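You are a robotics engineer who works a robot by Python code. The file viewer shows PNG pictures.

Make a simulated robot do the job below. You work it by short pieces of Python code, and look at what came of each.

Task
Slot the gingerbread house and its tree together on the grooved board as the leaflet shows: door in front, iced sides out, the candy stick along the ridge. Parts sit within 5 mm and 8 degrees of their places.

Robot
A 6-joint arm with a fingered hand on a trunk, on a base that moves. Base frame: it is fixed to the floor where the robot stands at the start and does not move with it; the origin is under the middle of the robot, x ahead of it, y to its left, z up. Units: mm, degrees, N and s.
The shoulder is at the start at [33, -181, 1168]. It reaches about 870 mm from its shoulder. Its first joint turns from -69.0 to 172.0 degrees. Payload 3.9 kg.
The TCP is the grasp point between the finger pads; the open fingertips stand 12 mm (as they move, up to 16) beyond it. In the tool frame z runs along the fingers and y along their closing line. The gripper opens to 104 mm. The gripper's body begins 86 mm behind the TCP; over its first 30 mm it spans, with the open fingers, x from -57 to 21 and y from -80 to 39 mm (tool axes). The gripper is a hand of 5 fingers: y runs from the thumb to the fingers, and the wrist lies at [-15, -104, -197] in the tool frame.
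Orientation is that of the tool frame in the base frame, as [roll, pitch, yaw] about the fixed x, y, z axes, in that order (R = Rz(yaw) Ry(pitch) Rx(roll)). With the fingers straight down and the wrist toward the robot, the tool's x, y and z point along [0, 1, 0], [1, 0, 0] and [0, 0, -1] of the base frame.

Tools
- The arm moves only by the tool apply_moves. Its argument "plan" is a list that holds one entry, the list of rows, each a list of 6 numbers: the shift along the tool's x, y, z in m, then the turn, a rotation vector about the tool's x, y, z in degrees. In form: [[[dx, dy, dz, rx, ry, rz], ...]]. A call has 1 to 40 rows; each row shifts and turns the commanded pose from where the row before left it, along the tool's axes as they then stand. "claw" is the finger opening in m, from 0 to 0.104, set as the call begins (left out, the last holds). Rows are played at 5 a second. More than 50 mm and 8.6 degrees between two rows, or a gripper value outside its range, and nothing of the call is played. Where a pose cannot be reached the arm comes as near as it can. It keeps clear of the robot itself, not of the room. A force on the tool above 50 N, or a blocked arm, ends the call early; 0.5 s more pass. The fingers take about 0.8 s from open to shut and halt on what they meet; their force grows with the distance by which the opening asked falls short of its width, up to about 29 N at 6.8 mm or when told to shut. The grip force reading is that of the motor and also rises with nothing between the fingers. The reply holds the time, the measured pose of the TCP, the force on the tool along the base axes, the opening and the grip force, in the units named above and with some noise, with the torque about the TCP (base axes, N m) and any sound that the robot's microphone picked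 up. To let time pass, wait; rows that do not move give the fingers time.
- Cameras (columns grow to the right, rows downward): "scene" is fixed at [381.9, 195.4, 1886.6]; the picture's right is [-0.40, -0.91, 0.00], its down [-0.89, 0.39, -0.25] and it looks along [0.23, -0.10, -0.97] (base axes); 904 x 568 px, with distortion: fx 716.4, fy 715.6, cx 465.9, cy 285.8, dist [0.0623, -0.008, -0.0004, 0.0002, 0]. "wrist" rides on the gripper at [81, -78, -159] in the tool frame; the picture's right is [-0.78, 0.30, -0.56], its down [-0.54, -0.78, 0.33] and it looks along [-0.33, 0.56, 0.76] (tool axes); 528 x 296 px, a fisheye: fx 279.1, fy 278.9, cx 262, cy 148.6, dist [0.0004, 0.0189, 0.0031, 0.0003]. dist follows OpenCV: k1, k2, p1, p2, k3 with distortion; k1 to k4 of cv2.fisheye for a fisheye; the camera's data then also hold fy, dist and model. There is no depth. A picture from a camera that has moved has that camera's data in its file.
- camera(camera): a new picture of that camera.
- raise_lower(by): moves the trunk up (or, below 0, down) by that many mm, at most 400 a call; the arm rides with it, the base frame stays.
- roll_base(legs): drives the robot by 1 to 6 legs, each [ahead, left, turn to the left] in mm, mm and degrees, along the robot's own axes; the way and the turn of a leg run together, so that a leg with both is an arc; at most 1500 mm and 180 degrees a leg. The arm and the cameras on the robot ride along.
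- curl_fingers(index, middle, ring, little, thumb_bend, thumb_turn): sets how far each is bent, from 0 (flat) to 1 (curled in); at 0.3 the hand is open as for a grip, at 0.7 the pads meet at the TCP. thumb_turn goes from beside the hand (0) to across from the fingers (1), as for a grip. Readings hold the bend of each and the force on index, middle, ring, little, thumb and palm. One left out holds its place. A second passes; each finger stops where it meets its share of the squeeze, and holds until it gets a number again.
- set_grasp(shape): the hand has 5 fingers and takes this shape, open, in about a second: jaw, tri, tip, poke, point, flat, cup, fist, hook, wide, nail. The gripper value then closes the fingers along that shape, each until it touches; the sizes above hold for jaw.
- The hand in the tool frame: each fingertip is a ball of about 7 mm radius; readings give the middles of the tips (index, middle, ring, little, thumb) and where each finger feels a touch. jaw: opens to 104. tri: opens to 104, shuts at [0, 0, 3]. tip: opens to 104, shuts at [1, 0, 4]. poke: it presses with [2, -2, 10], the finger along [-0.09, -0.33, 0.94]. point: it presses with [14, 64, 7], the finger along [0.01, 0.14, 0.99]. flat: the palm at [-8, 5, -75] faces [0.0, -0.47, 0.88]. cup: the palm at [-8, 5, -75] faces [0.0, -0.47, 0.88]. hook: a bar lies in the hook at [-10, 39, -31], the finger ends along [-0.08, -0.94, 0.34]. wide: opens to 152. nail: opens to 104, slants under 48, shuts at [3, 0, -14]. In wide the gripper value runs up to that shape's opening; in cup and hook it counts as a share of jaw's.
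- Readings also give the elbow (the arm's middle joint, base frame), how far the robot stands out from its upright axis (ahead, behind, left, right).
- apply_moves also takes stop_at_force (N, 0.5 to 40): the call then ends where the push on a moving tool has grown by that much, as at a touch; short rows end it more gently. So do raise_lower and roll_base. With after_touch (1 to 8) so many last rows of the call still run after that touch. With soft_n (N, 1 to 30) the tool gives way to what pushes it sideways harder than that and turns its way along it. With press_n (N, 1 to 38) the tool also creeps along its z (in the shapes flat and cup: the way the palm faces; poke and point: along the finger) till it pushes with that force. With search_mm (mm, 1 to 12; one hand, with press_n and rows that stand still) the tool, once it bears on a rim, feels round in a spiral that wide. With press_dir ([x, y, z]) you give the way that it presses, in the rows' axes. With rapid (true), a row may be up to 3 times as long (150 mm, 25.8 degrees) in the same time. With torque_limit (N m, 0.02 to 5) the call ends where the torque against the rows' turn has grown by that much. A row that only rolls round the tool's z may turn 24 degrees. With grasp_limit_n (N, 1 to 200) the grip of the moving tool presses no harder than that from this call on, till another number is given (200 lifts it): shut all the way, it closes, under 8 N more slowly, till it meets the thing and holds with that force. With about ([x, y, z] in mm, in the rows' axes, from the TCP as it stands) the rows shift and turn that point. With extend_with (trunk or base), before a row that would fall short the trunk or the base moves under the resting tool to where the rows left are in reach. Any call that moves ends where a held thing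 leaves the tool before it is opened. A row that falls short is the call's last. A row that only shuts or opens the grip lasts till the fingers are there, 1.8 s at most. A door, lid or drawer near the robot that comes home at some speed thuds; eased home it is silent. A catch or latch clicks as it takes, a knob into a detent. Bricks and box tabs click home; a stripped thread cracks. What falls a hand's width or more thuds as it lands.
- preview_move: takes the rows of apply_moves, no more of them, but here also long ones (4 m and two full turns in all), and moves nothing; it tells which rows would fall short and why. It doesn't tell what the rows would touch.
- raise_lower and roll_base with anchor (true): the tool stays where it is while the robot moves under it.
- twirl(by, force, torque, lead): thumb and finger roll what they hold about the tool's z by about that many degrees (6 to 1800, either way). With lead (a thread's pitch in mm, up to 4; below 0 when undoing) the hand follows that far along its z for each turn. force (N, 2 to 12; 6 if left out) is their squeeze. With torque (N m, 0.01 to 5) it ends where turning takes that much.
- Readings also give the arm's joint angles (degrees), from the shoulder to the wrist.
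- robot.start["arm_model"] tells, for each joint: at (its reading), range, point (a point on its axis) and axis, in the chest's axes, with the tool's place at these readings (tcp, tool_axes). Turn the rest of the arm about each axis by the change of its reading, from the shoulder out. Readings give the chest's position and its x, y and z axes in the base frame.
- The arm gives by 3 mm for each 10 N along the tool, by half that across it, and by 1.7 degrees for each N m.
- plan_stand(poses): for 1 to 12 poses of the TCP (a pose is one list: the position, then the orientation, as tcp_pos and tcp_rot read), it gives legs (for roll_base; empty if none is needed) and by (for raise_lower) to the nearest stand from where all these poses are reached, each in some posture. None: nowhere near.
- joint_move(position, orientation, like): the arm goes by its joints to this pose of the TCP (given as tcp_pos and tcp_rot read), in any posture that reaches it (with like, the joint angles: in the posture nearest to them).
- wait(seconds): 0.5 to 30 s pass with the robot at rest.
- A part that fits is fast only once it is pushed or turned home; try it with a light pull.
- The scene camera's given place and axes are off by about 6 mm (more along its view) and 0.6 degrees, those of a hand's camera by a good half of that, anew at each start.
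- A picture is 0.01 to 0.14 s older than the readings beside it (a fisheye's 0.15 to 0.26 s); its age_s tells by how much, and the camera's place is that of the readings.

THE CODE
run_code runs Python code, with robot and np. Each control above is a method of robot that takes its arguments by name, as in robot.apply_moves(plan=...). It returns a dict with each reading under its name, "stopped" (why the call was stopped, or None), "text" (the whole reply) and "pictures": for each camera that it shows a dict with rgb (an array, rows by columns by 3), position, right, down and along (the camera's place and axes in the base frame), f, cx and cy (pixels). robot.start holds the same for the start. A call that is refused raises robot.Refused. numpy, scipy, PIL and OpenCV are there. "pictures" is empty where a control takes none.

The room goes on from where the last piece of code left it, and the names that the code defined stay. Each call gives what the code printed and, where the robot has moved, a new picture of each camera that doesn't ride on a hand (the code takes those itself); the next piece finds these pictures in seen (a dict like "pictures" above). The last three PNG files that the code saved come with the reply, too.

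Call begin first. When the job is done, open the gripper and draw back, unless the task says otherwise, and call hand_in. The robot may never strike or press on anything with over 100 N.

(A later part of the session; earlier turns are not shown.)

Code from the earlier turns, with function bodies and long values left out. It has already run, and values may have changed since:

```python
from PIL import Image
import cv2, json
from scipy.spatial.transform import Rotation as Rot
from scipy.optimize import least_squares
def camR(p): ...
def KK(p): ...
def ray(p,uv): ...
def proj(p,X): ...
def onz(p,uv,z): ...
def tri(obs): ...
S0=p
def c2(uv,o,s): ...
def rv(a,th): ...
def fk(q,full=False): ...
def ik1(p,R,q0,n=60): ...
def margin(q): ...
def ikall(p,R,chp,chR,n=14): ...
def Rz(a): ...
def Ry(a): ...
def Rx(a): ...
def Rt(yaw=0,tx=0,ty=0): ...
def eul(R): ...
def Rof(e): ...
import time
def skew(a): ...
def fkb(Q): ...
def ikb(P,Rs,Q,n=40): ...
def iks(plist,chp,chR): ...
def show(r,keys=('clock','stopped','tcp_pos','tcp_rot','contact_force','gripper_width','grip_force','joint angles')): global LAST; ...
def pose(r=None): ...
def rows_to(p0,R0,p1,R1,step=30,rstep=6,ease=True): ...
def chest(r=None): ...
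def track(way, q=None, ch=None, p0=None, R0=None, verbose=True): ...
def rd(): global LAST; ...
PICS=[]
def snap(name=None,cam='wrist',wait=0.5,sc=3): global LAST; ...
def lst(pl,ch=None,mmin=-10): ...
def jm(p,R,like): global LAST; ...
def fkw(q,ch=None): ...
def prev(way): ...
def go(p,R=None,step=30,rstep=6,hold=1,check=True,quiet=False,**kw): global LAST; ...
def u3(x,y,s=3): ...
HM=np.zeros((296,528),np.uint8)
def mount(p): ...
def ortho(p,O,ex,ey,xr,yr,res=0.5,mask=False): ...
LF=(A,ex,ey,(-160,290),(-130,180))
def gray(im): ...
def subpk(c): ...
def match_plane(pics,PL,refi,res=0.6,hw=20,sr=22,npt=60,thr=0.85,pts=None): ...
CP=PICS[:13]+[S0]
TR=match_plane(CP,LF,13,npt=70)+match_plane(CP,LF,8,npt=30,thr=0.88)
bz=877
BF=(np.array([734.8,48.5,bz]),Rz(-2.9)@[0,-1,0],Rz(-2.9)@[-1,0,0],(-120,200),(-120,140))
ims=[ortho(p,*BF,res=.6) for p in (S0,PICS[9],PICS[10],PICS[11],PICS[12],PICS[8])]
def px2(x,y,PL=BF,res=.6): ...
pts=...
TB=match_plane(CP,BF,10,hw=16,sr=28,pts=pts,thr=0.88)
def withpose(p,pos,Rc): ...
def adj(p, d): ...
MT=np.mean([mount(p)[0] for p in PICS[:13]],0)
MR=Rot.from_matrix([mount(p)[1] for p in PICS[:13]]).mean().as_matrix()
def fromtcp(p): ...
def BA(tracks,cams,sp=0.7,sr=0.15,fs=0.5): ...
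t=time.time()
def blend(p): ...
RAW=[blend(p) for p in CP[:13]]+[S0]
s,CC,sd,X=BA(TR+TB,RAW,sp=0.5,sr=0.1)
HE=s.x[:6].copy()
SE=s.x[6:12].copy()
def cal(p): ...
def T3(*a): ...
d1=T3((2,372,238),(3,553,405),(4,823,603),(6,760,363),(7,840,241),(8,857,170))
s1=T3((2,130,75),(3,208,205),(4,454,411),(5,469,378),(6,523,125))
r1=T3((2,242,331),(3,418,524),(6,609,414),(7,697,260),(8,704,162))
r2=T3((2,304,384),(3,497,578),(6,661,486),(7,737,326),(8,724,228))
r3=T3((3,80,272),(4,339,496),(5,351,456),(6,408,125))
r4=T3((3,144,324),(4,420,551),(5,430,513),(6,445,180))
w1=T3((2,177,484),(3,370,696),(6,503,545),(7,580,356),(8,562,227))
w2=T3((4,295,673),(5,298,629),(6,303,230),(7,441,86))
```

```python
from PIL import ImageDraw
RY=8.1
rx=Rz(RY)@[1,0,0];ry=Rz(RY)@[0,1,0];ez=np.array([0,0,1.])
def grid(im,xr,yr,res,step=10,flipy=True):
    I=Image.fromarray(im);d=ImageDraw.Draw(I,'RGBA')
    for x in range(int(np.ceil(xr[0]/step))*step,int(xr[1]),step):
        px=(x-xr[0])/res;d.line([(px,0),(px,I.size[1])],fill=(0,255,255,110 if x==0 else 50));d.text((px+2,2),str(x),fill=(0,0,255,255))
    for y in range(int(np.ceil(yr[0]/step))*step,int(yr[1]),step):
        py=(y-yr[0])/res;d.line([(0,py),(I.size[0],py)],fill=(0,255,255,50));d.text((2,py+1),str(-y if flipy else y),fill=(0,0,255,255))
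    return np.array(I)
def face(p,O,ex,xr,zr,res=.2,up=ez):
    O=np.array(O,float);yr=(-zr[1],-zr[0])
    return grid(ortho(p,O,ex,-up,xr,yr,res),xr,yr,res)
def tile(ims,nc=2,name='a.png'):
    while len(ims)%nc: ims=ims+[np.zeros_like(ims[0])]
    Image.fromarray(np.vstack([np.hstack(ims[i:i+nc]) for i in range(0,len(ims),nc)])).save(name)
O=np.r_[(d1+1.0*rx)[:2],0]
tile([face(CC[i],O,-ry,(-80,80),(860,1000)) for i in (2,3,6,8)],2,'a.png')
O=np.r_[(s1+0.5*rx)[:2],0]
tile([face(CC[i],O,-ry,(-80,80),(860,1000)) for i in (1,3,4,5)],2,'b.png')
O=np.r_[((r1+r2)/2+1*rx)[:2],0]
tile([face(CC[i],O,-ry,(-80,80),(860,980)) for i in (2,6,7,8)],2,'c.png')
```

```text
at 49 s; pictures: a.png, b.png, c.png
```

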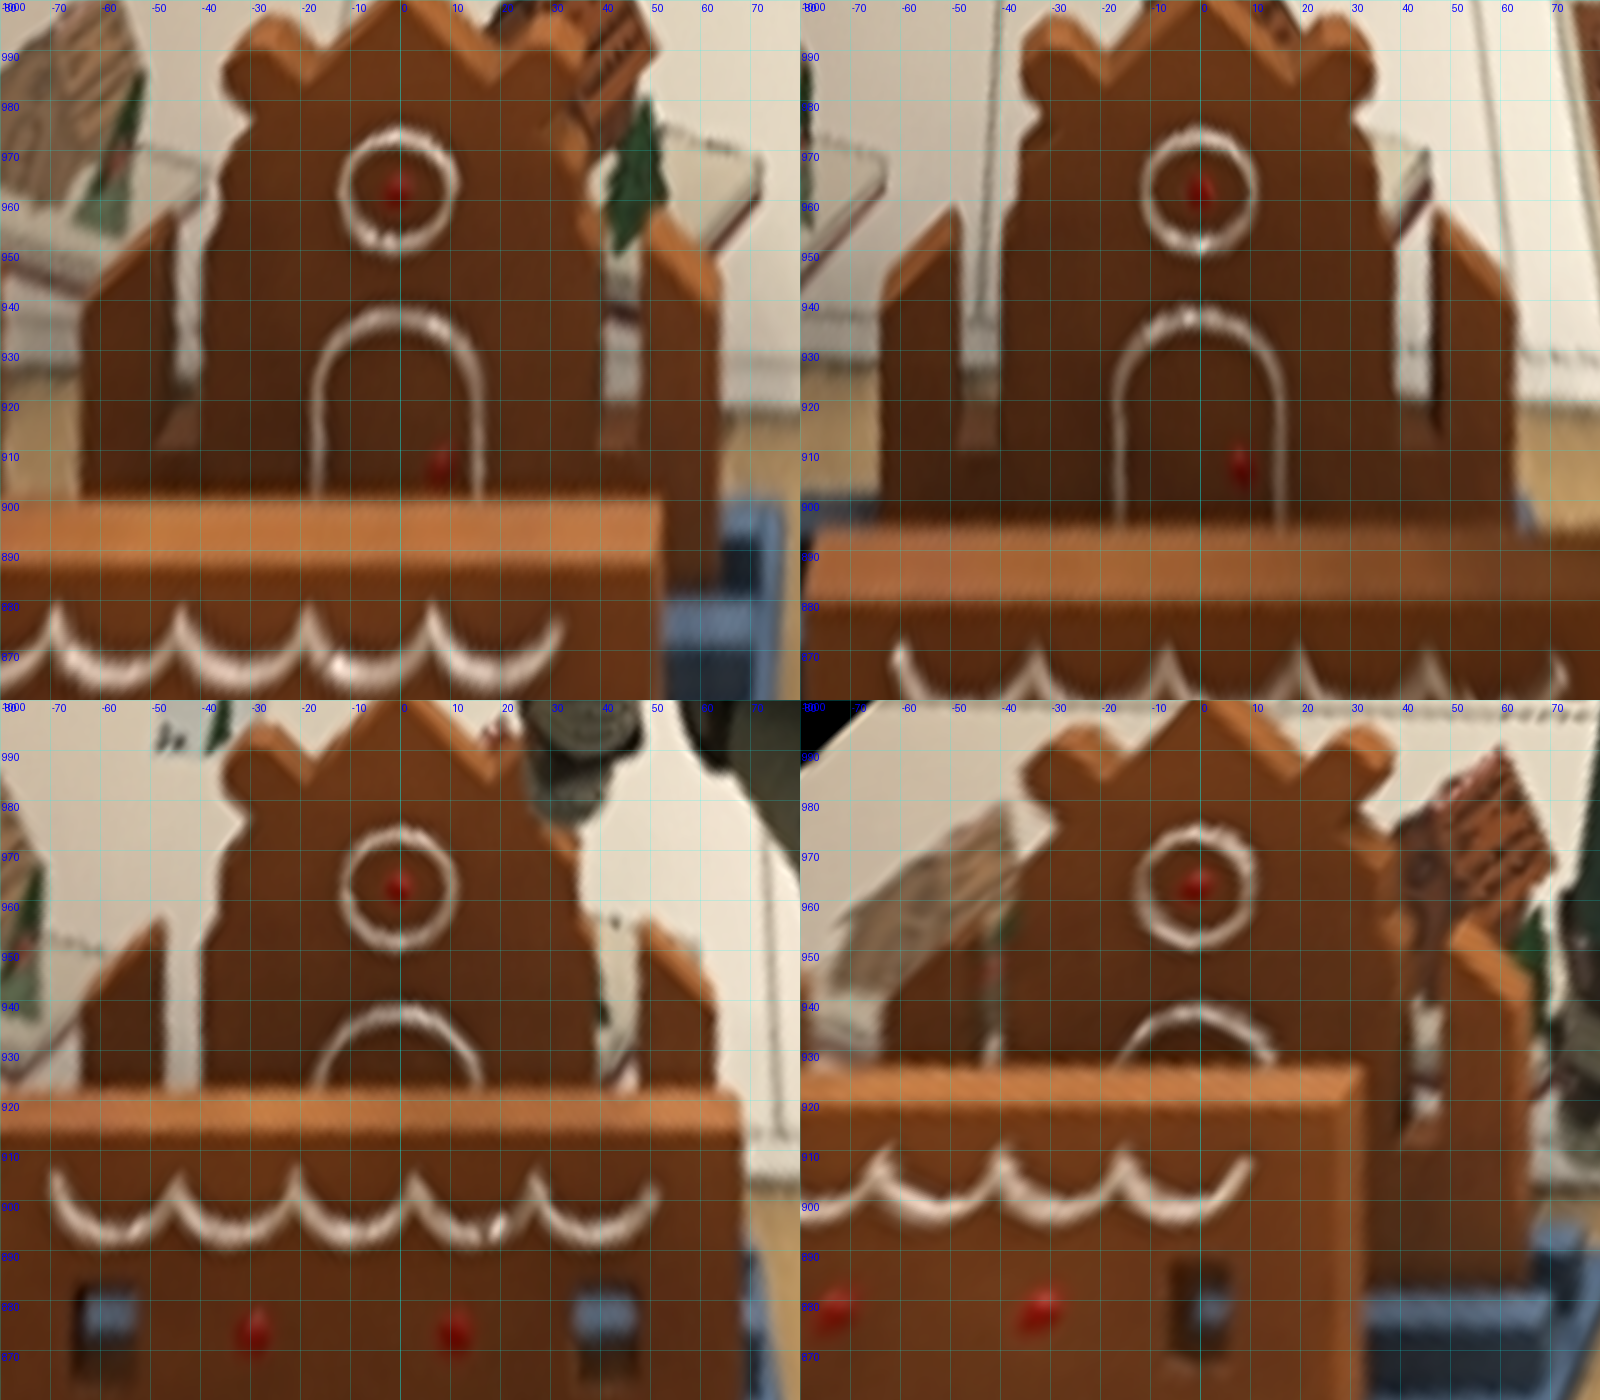

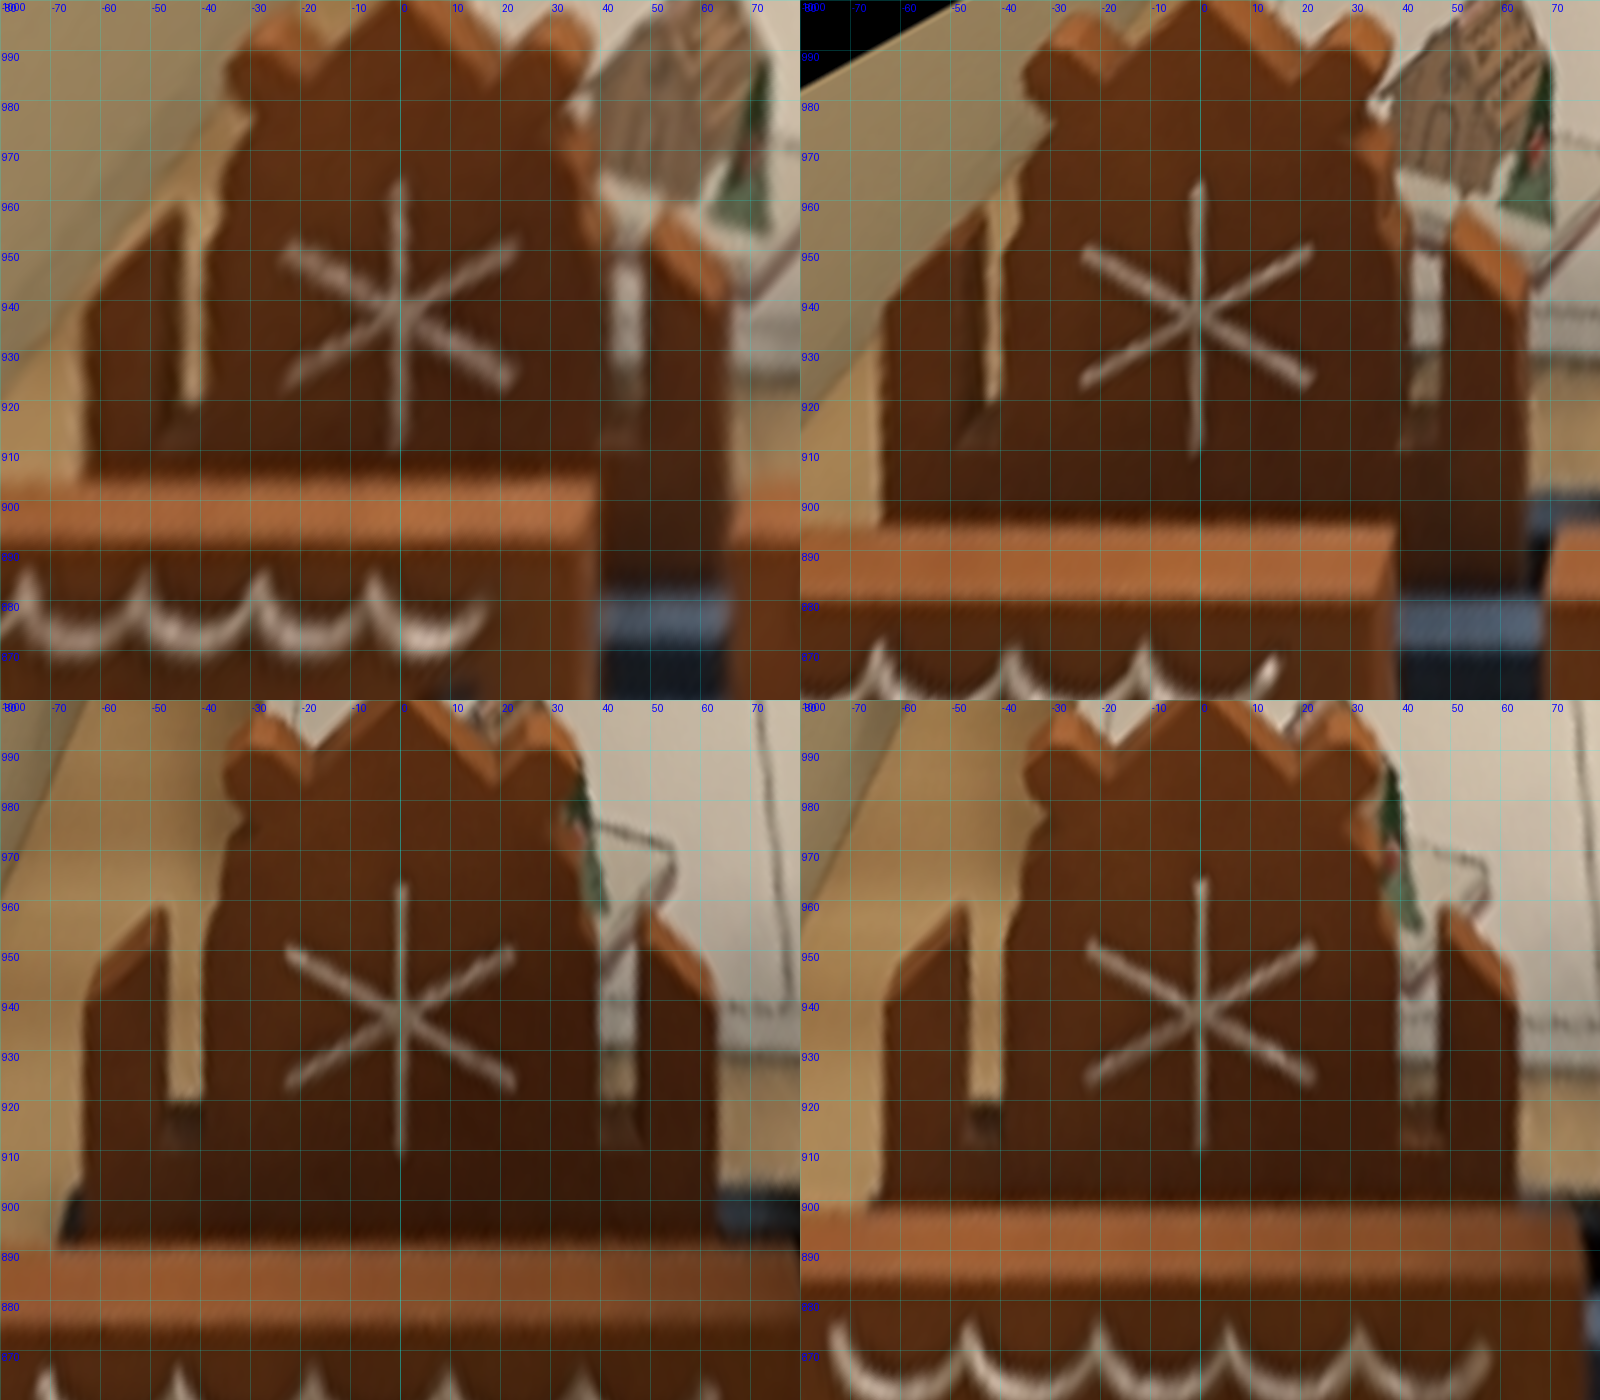

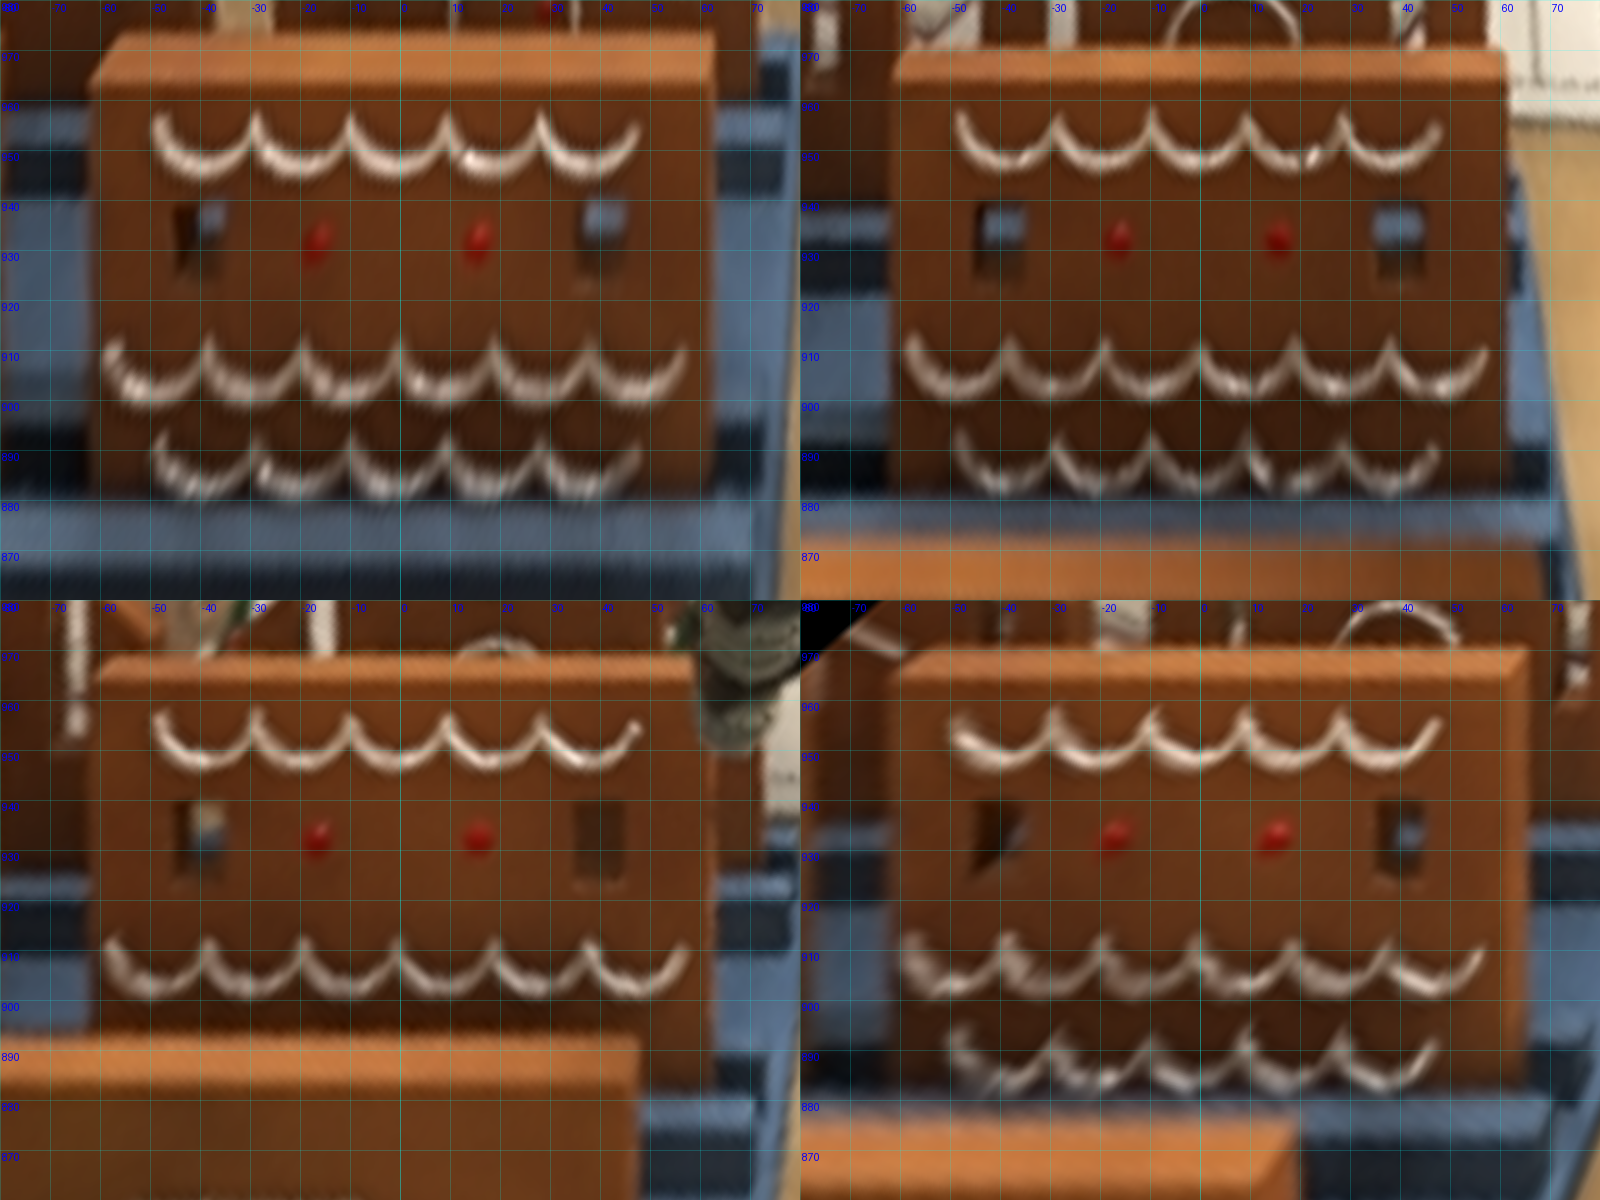

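```python
O=np.r_[(w1+0.5*rx)[:2],0]
tile([face(CC[i],O,-ry,(-80,80),(860,960)) for i in (2,6,7,8)],2,'a.png')
t1=T3((6,345,547),(7,436,317),(8,431,154));t2=T3((6,389,611),(7,464,377),(8,438,208))
t3=T3((6,190,241),(7,352,60),(5,219,757));t4=T3((6,217,293),(7,365,98),(5,294,805))
O=np.r_[((t1+t2)/2+1*rx)[:2],0];O2=np.r_[((t3+t4)/2+1*rx)[:2],0]
tile([face(CC[i],O,-ry,(-45,45),(860,970),res=.17) for i in (1,6,7)]+[face(CC[i],O2,-ry,(-45,45),(860,970),res=.17) for i in (1,6,7)],3,'b.png')
O=np.array([583.44,169.75,862.57])
tile([face(CC[i],O+ry*8,rx,(-10,250),(-10,40),res=.17) for i in (8,9,11,12)],1,'c.png')
```

```text
[627.71 278.06 904.96] 0.4
[632.   253.64 904.35] 0.5
[610.64 396.16 918.64] 0.7
[613.5  371.05 920.33] 0.5
at 49 s; pictures: a.png, b.png, c.png
```

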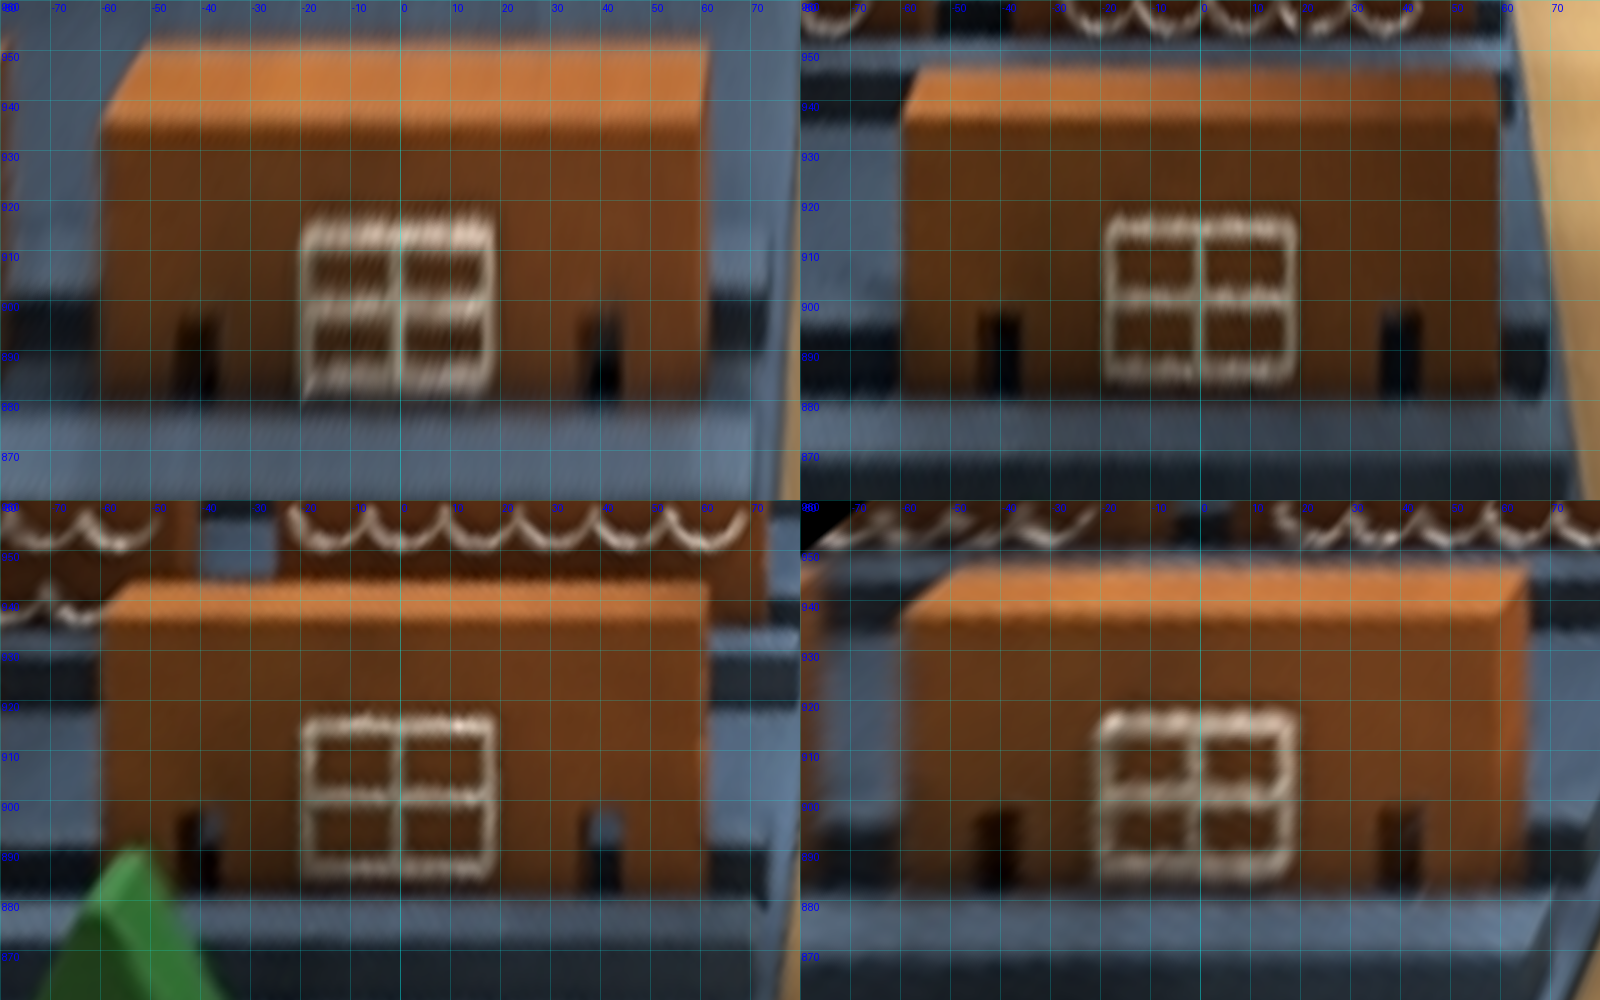

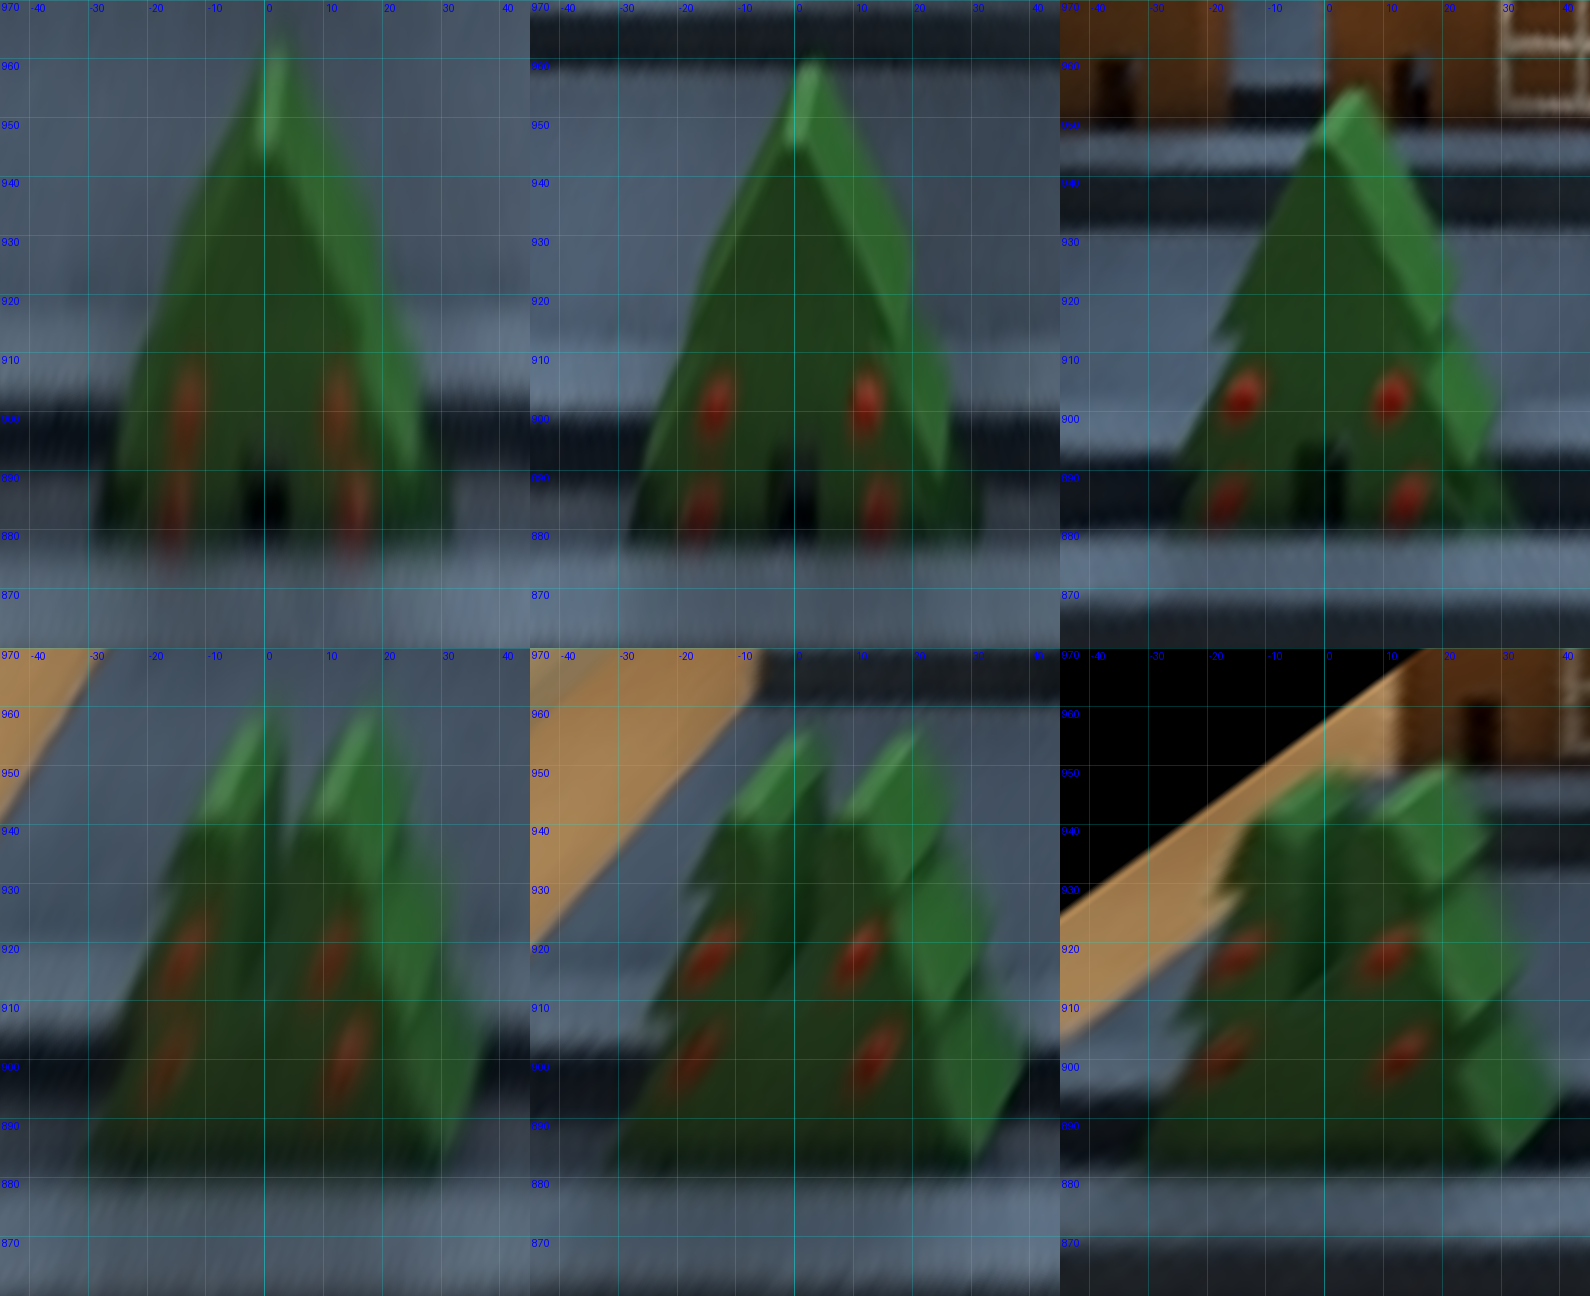

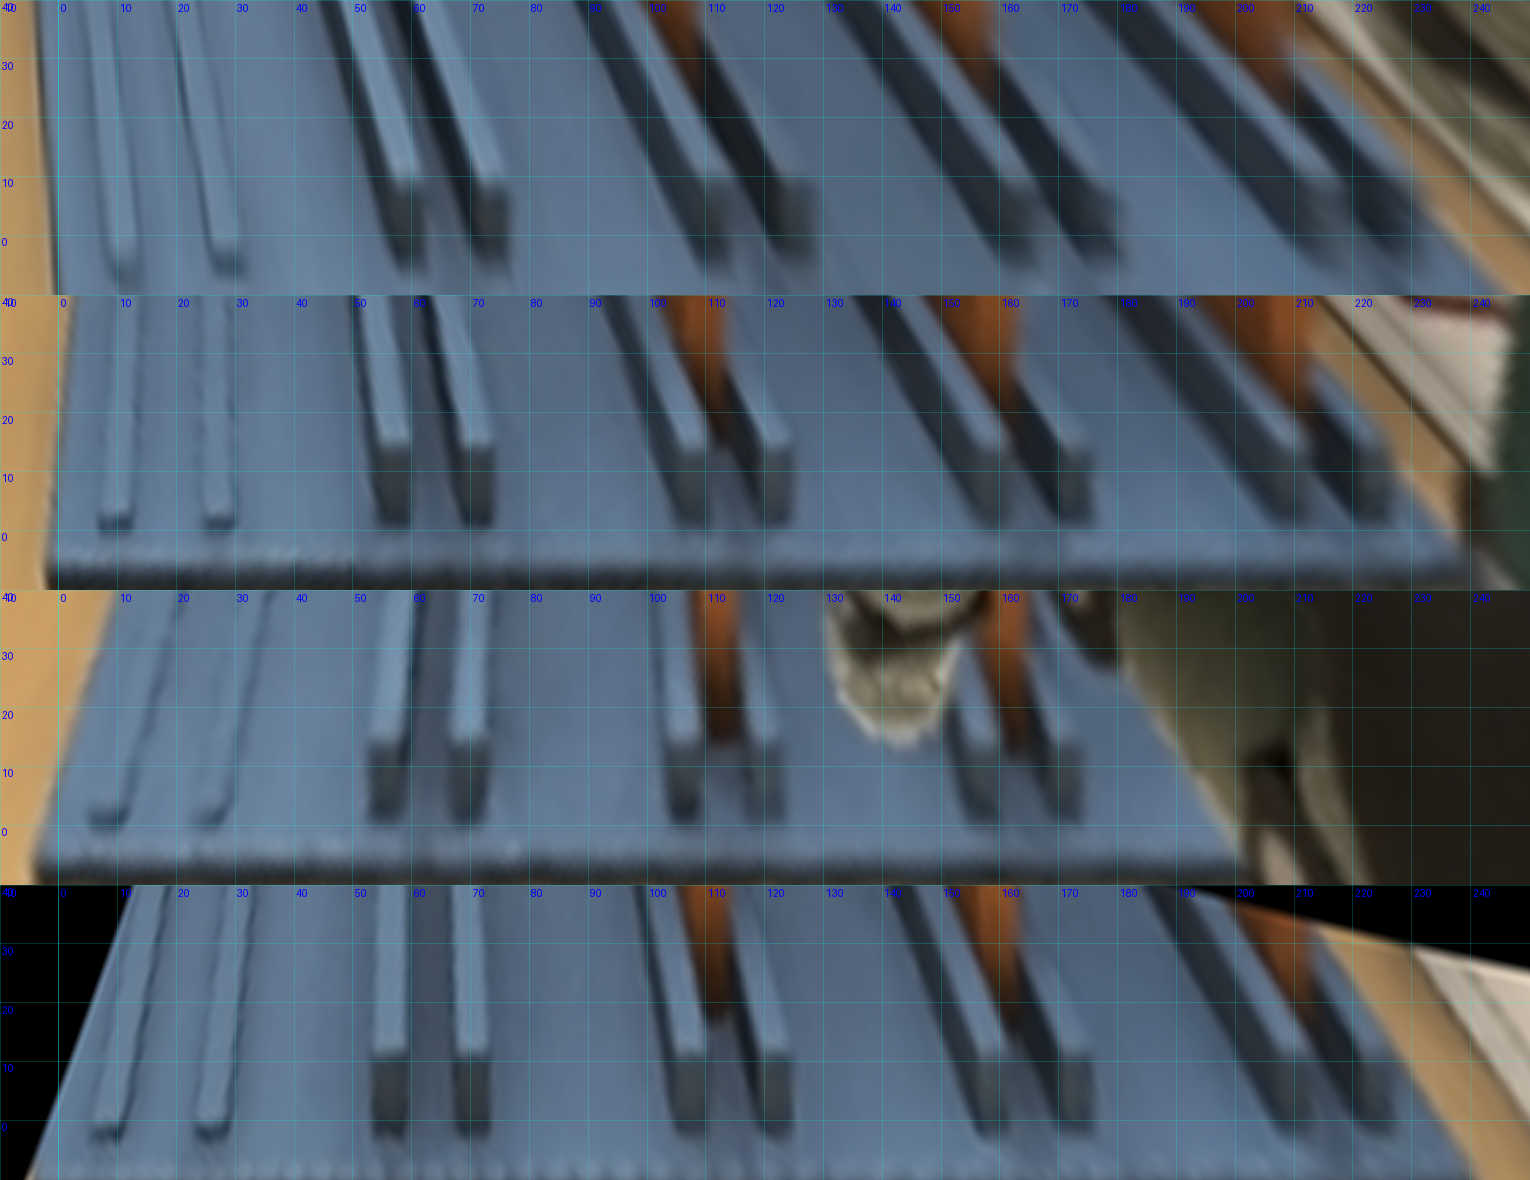

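```python
from scipy.ndimage import map_coordinates
from matplotlib.path import Path as MPath
def mirror(h): 
    h=np.array(h,float);m=h[::-1]*[-1,1]
    if h[-1,0]==0: m=m[1:]
    return np.vstack([h,m])
def gable_poly(s):
    W,H,sc,sw,sb,pc,pw,pl=s['W'],s['H'],s['sc'],s['sw'],s['sb'],s['pc'],s['pw'],s['pl']
    d=np.array([1,-1])/2**.5;n=np.array([1,1])/2**.5;a=np.array([0,H])
    P=lambda x,y: a+d*x+n*y
    o=sc+sw/2;i=sc-sw/2
    return [mirror([(W/2,0),(W/2,H-W/2),(o,H-o),(o,sb),(i,sb),(i,H-52),(i-3,H-44),(i-3,H-i+3),P(pc+pw/2,0),P(pc+pw/2,pl-3),P(pc+pw/2-2.5,pl),P(pc-pw/2+2.5,pl),P(pc-pw/2,pl-3),P(pc-pw/2,0),(0,H)])]
def wall_poly(s):
    W,H,sc,sw,sb=s['W'],s['H'],s['sc'],s['sw'],s['sb']
    return [mirror([(sc-sw/2,sb),(sc-sw/2,0)][::-1]+[(sc+sw/2,sb),(sc+sw/2,0),(W/2,0),(W/2,H)])]
def roof_poly(s):
    W,H,sc,sw,h0,h1=s['W'],s['H'],s['sc'],s['sw'],s['h0'],s['h1']
    hole=lambda c:np.array([(c-sw/2,h0),(c-sw/2,h1),(c+sw/2,h1),(c+sw/2,h0)])
    return [np.array([(W/2,0),(W/2,H),(-W/2,H),(-W/2,0)]),hole(sc),hole(-sc)]
def treeA_poly(s):
    return [mirror([(19,0),(19,14),(31,14),(20.5,39),(25,39),(14,63),(17.5,63),(10,76),(7.5,76),(4.3,69),(4.3,43)])]
def treeB_poly(s):
    return [mirror([(4.3,29),(4.3,0),(31,0),(20.5,24),(25,24),(14,47),(18,47),(1.5,79)])]
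def board_poly(s):
    hole=lambda c,d,L:np.array([(c-L/2,d-s['gw']/2),(c-L/2,d+s['gw']/2),(c+L/2,d+s['gw']/2),(c+L/2,d-s['gw']/2)])
    return [np.array([(s['r'],s['f']),(s['r'],s['b']),(s['l'],s['b']),(s['l'],s['f'])]),hole(0,s['gd'],s['gl']),hole(0,-s['gd'],s['gl']),hole(s['tu'],s['tv'],s['tl'])]
SH={'gable':dict(W=127,H=136,sc=44,sw=8.6,sb=44,pc=32,pw=12.5,pl=12,t=6),'wall':dict(W=120,H=70,sc=40,sw=8.6,sb=32,t=6),'roof':dict(W=124,H=98.5,sc=40,sw=10,h0=59,h1=74,t=6),
'treeA':dict(t=6),'treeB':dict(t=6),'board':dict(l=-87,r=162,f=-106,b=82,gd=40,gl=130,gw=8.5,tu=116,tv=-52,tl=42,t=0)}
PF=dict(gable=gable_poly,wall=wall_poly,roof=roof_poly,treeA=treeA_poly,treeB=treeB_poly,board=board_poly)
RR=np.array([-ry,ez,-rx]).T
def mk(kind,X,back): return dict(kind=kind,p=np.r_[(X+back*rx)[:2],866.],R=RR.copy())
PT={'door':mk('gable',d1,4),'star':mk('gable',s1,3.5),'roofR':mk('roof',(r1+r2)/2,4),'roofL':mk('roof',(r3+r4)/2,4),'wallR':mk('wall',w1,3.5),'wallL':mk('wall',w2,3.5),
'treeB':mk('treeB',(t1+t2)/2,4),'treeA':mk('treeA',(t3+t4)/2,4),
'board':dict(kind='board',p=np.array([717,49,884.]),R=np.array([Rz(-2.8)@[0,-1,0],Rz(-2.8)@[1,0,0],ez]).T)}
def edges(kind,s):
    E=[]
    for pl in PF[kind](s):
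        E+= [np.stack([pl,np.roll(pl,-1,0)],1)]
    return np.concatenate(E)
def inside(kind,uv):
    pls=PF[kind](SH[kind]);m=MPath(pls[0]).contains_points(uv)
    for h in pls[1:]: m&=~MPath(h).contains_points(uv)
    return m
def occluded(cam,X,parts,me=None):
    occ=np.zeros(len(X),bool)
    for n,pt in parts.items():
        if pt['kind']=='board': continue
        c=pt['R'].T@(cam['position']-pt['p']);L=(X-pt['p'])@pt['R'];t=SH[pt['kind']]['t']
        for w_ in (-t/2,0,t/2):
            k=(w_-c[2])/(L[:,2]-c[2]+1e-9);ok=(k>0)&((1-k)*np.linalg.norm(L-c,axis=1)>1.0)
            occ|=ok&inside(pt['kind'],c[:2]+k[:,None]*(L[:,:2]-c[:2]))
    return occ
def samples(kind,ds=3.):
    E=edges(kind,SH[kind]);out=[]
    for j,(a,b) in enumerate(E):
        L=np.linalg.norm(b-a)
        if L<5: continue
        n=max(1,int((L-4)/ds))
        for k in (2+(L-4)*(np.arange(n)+.5)/n)/L:
            for sd_ in ((1,-1) if kind!='board' else (1,)): out.append((j,k,sd_))
    return np.array(out)
def pts3(pt,s,sm):
    E=edges(pt['kind'],s);j=sm[:,0].astype(int);a,b=E[j,0],E[j,1]
    L=np.c_[a+(b-a)*sm[:,1:2],sm[:,2]*s['t']/2];D=np.c_[b-a,np.zeros(len(a))];D/=np.linalg.norm(D,axis=1)[:,None]
    return L@pt['R'].T+pt['p'],D@pt['R'].T
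def visible(cam,name,parts,sm,zmin=None,hm=None):
    pt=parts[name];X,D=pts3(pt,SH[pt['kind']],sm);n=pt['R'][:,2];m=np.cross(D,n);V=cam['position']-X;V/=np.linalg.norm(V,axis=1)[:,None]
    fv=(V@n)*sm[:,2];sv=(V*m).sum(1)
    vis=(fv>0)|(sv>0)
    uv=proj(cam,X).reshape(-1,2);h,w_=cam['rgb'].shape[:2]
    vis&=(uv[:,0]>4)&(uv[:,0]<w_-5)&(uv[:,1]>4)&(uv[:,1]<h-5)
    hm=cam.get('hm',HM if cam['model']=='fisheye' else None)
    if hm is not None: vis&=hm[np.clip(uv[:,1],0,h-1).astype(int),np.clip(uv[:,0],0,w_-1).astype(int)]==0
    vis&=~occluded(cam,X,parts)
    if zmin is not None and pt['kind']!='board': vis&=X[:,2]>zmin
    d2=proj(cam,X+D*.5).reshape(-1,2)-uv;d2/=np.linalg.norm(d2,axis=1)[:,None]+1e-12;nn=np.c_[-d2[:,1],d2[:,0]]
    if pt['kind']!='board':
        gap=np.abs(((proj(cam,X-n*sm[:,2:3]*SH[pt['kind']]['t']).reshape(-1,2)-uv)*nn).sum(1))
        crease=(fv>0)&(sv>0)
    else: gap=np.ones(len(X))*9;crease=np.zeros(len(X),bool)
    return vis,uv,nn,crease,gap
def measure(cam,name,parts,rng_=2.5,zmin=883,gmin=6):
    sm=samples(parts[name]['kind']);vis,uv,nn,cr,gap=visible(cam,name,parts,sm,zmin)
    vis&=~(cr&(gap<3.0))
    sm,uv,nn=sm[vis],uv[vis],nn[vis]
    if len(sm)==0: return None
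    ts=np.arange(-rng_-1,rng_+1.01,.25);im=cam['rgb'].astype(np.float32);tg=np.c_[nn[:,1],-nn[:,0]]
    pr=0
    for o in (-.7,0,.7):
        P=(uv+o*tg)[:,None]+ts[None,:,None]*nn[:,None]
        pr=pr+cv2.remap(im,P[...,0].astype(np.float32),P[...,1].astype(np.float32),cv2.INTER_CUBIC)/3
    g=np.linalg.norm(pr[:,4:]-pr[:,:-4],axis=2);tt=ts[2:-2]
    k=(g*np.exp(-.5*(tt/(rng_*.9))**2)).argmax(1);i=np.arange(len(k))
    for it in range(3):
        k=np.clip(k,1,len(tt)-2);k=k+(g[i,k+1]>g[i,k])-(g[i,k-1]>g[i,k]).astype(int)
    ok=(k>0)&(k<len(tt)-1);k=np.clip(k,1,len(tt)-2);a,b,c=g[i,k-1],g[i,k],g[i,k+1]
    ok&=(b>gmin)&(b>=a)&(b>=c)
    off=tt[k]+.25*(a-c)/(2*(a-2*b+c)-1e-9)
    return dict(sm=sm[ok],uv=(uv+off[:,None]*nn)[ok],nn=nn[ok],w=np.clip(b[ok]/25,0.2,1))
def moved(pt,d,c=(0,50,0)):
    dR=Rot.from_rotvec(np.radians(d[3:])).as_matrix();c=np.array(c,float)
    R=pt['R']@dR
    return dict(pt,R=R,p=pt['p']+pt['R']@(c+d[:3])-R@c)
def fit(names,cams,parts,shape=(),prior=(5,5,5,3,3,3),rngs=(3,2,1.5),zmin=883,verbose=True):
    # names: parts to fit ; shape: list of (kind,key)
    P0={n:dict(parts[n]) for n in names};x=np.r_[np.zeros(6*len(names)),[SH[k][q] for k,q in shape]];xs0=x.copy()
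    pr=np.r_[np.ravel([prior[n] if isinstance(prior,dict) else prior for n in names]),[2.]*len(shape)]
    def build(x):
        s={k:dict(v) for k,v in SH.items()}
        for (k,q),v in zip(shape,x[6*len(names):]): s[k][q]=v
        return {n:moved(P0[n],x[6*i:6*i+6]) for i,n in enumerate(names)},s
    for rg in rngs:
        M=[(c,n,measure(c,n,parts,rg,zmin)) for c in cams for n in names];M=[m for m in M if m[2] is not None and len(m[2]['w'])]
        def res(x):
            pp,s=build(x)
            return np.concatenate([((proj(c,pts3(pp[n],s[pp[n]['kind']],m['sm'])[0]).reshape(-1,2)-m['uv'])*m['nn']).sum(1) for c,n,m in M])
        W=np.concatenate([m['w'] for c,n,m in M])
        for it in range(5):
            r=res(x);J=np.array([(res(x+.01*e)-r)/.01 for e in np.eye(len(x))]).T if it in(0,2) else J
            w_=W/(1+(r/(rg*.25))**2)/0.6**2
            H=J.T@(J*w_[:,None])+np.diag(1/pr**2);x=x-np.linalg.solve(H,J.T@(w_*r)+(x-xs0)/pr**2)
        pp,s=build(x);parts.update(pp);SH.update(s)
    sd=np.sqrt(np.diag(np.linalg.inv(H)))
    if verbose:
        print('n',len(r),'med',np.median(np.abs(r)).round(2))
        for i,n in enumerate(names): print(' ',n,'d',x[6*i:6*i+6],'sd',sd[6*i:6*i+6])
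        if shape: print({k+'.'+q:round(SH[k][q],2) for k,q in shape})
    return x
def overlay(cam,parts,name=None,sc=3,box=None,names=None):
    I=Image.fromarray(cam['rgb']);box=box or (0,0)+I.size;I=I.crop(box);I=I.resize((I.size[0]*sc,I.size[1]*sc),Image.LANCZOS);d=ImageDraw.Draw(I)
    for n in names or parts:
        sm=samples(parts[n]['kind'],2.);vis,uv,nn,cr,gap=visible(cam,n,parts,sm)
        for u in (uv[vis]-box[:2]+.5)*sc-.5: d.rectangle([u[0]-.5,u[1]-.5,u[0]+.5,u[1]+.5],fill=(0,255,255))
    if name: I.save(name)
    return np.array(I)
t=time.time()
WC=CC[1:13]
pr={n:(3,.01,3,3,3,.01) for n in PT};pr['board']=(3,3,3,.5,.5,2)
fit(['board'],CC[1:],PT,[('board',k) for k in SH['board'] if k!='t'],pr)
fit(['door','star'],WC,PT,[('gable',k) for k in SH['gable']],pr)
fit(['roofR','roofL'],WC,PT,[('roof',k) for k in SH['roof']],pr)
fit(['wallR','wallL'],WC,PT,[('wall',k) for k in SH['wall']],pr)
fit(['treeA','treeB'],WC,PT,[],pr)
print(time.time()-t)
overlay(CC[3],PT,'a.png',5,(0,0,320,296));overlay(CC[7],PT,'b.png',5,(40,0,340,296));overlay(CC[13],PT,'c.png',4,(140,110,600,420));
```

```text
Traceback (most recent call last):
  File "code26", line 3, in <module>
    from matplotlib.path import Path as MPath
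ModuleNotFoundError: No module named 'matplotlib'
at 49 s; pictures: none, as the robot has not moved
```

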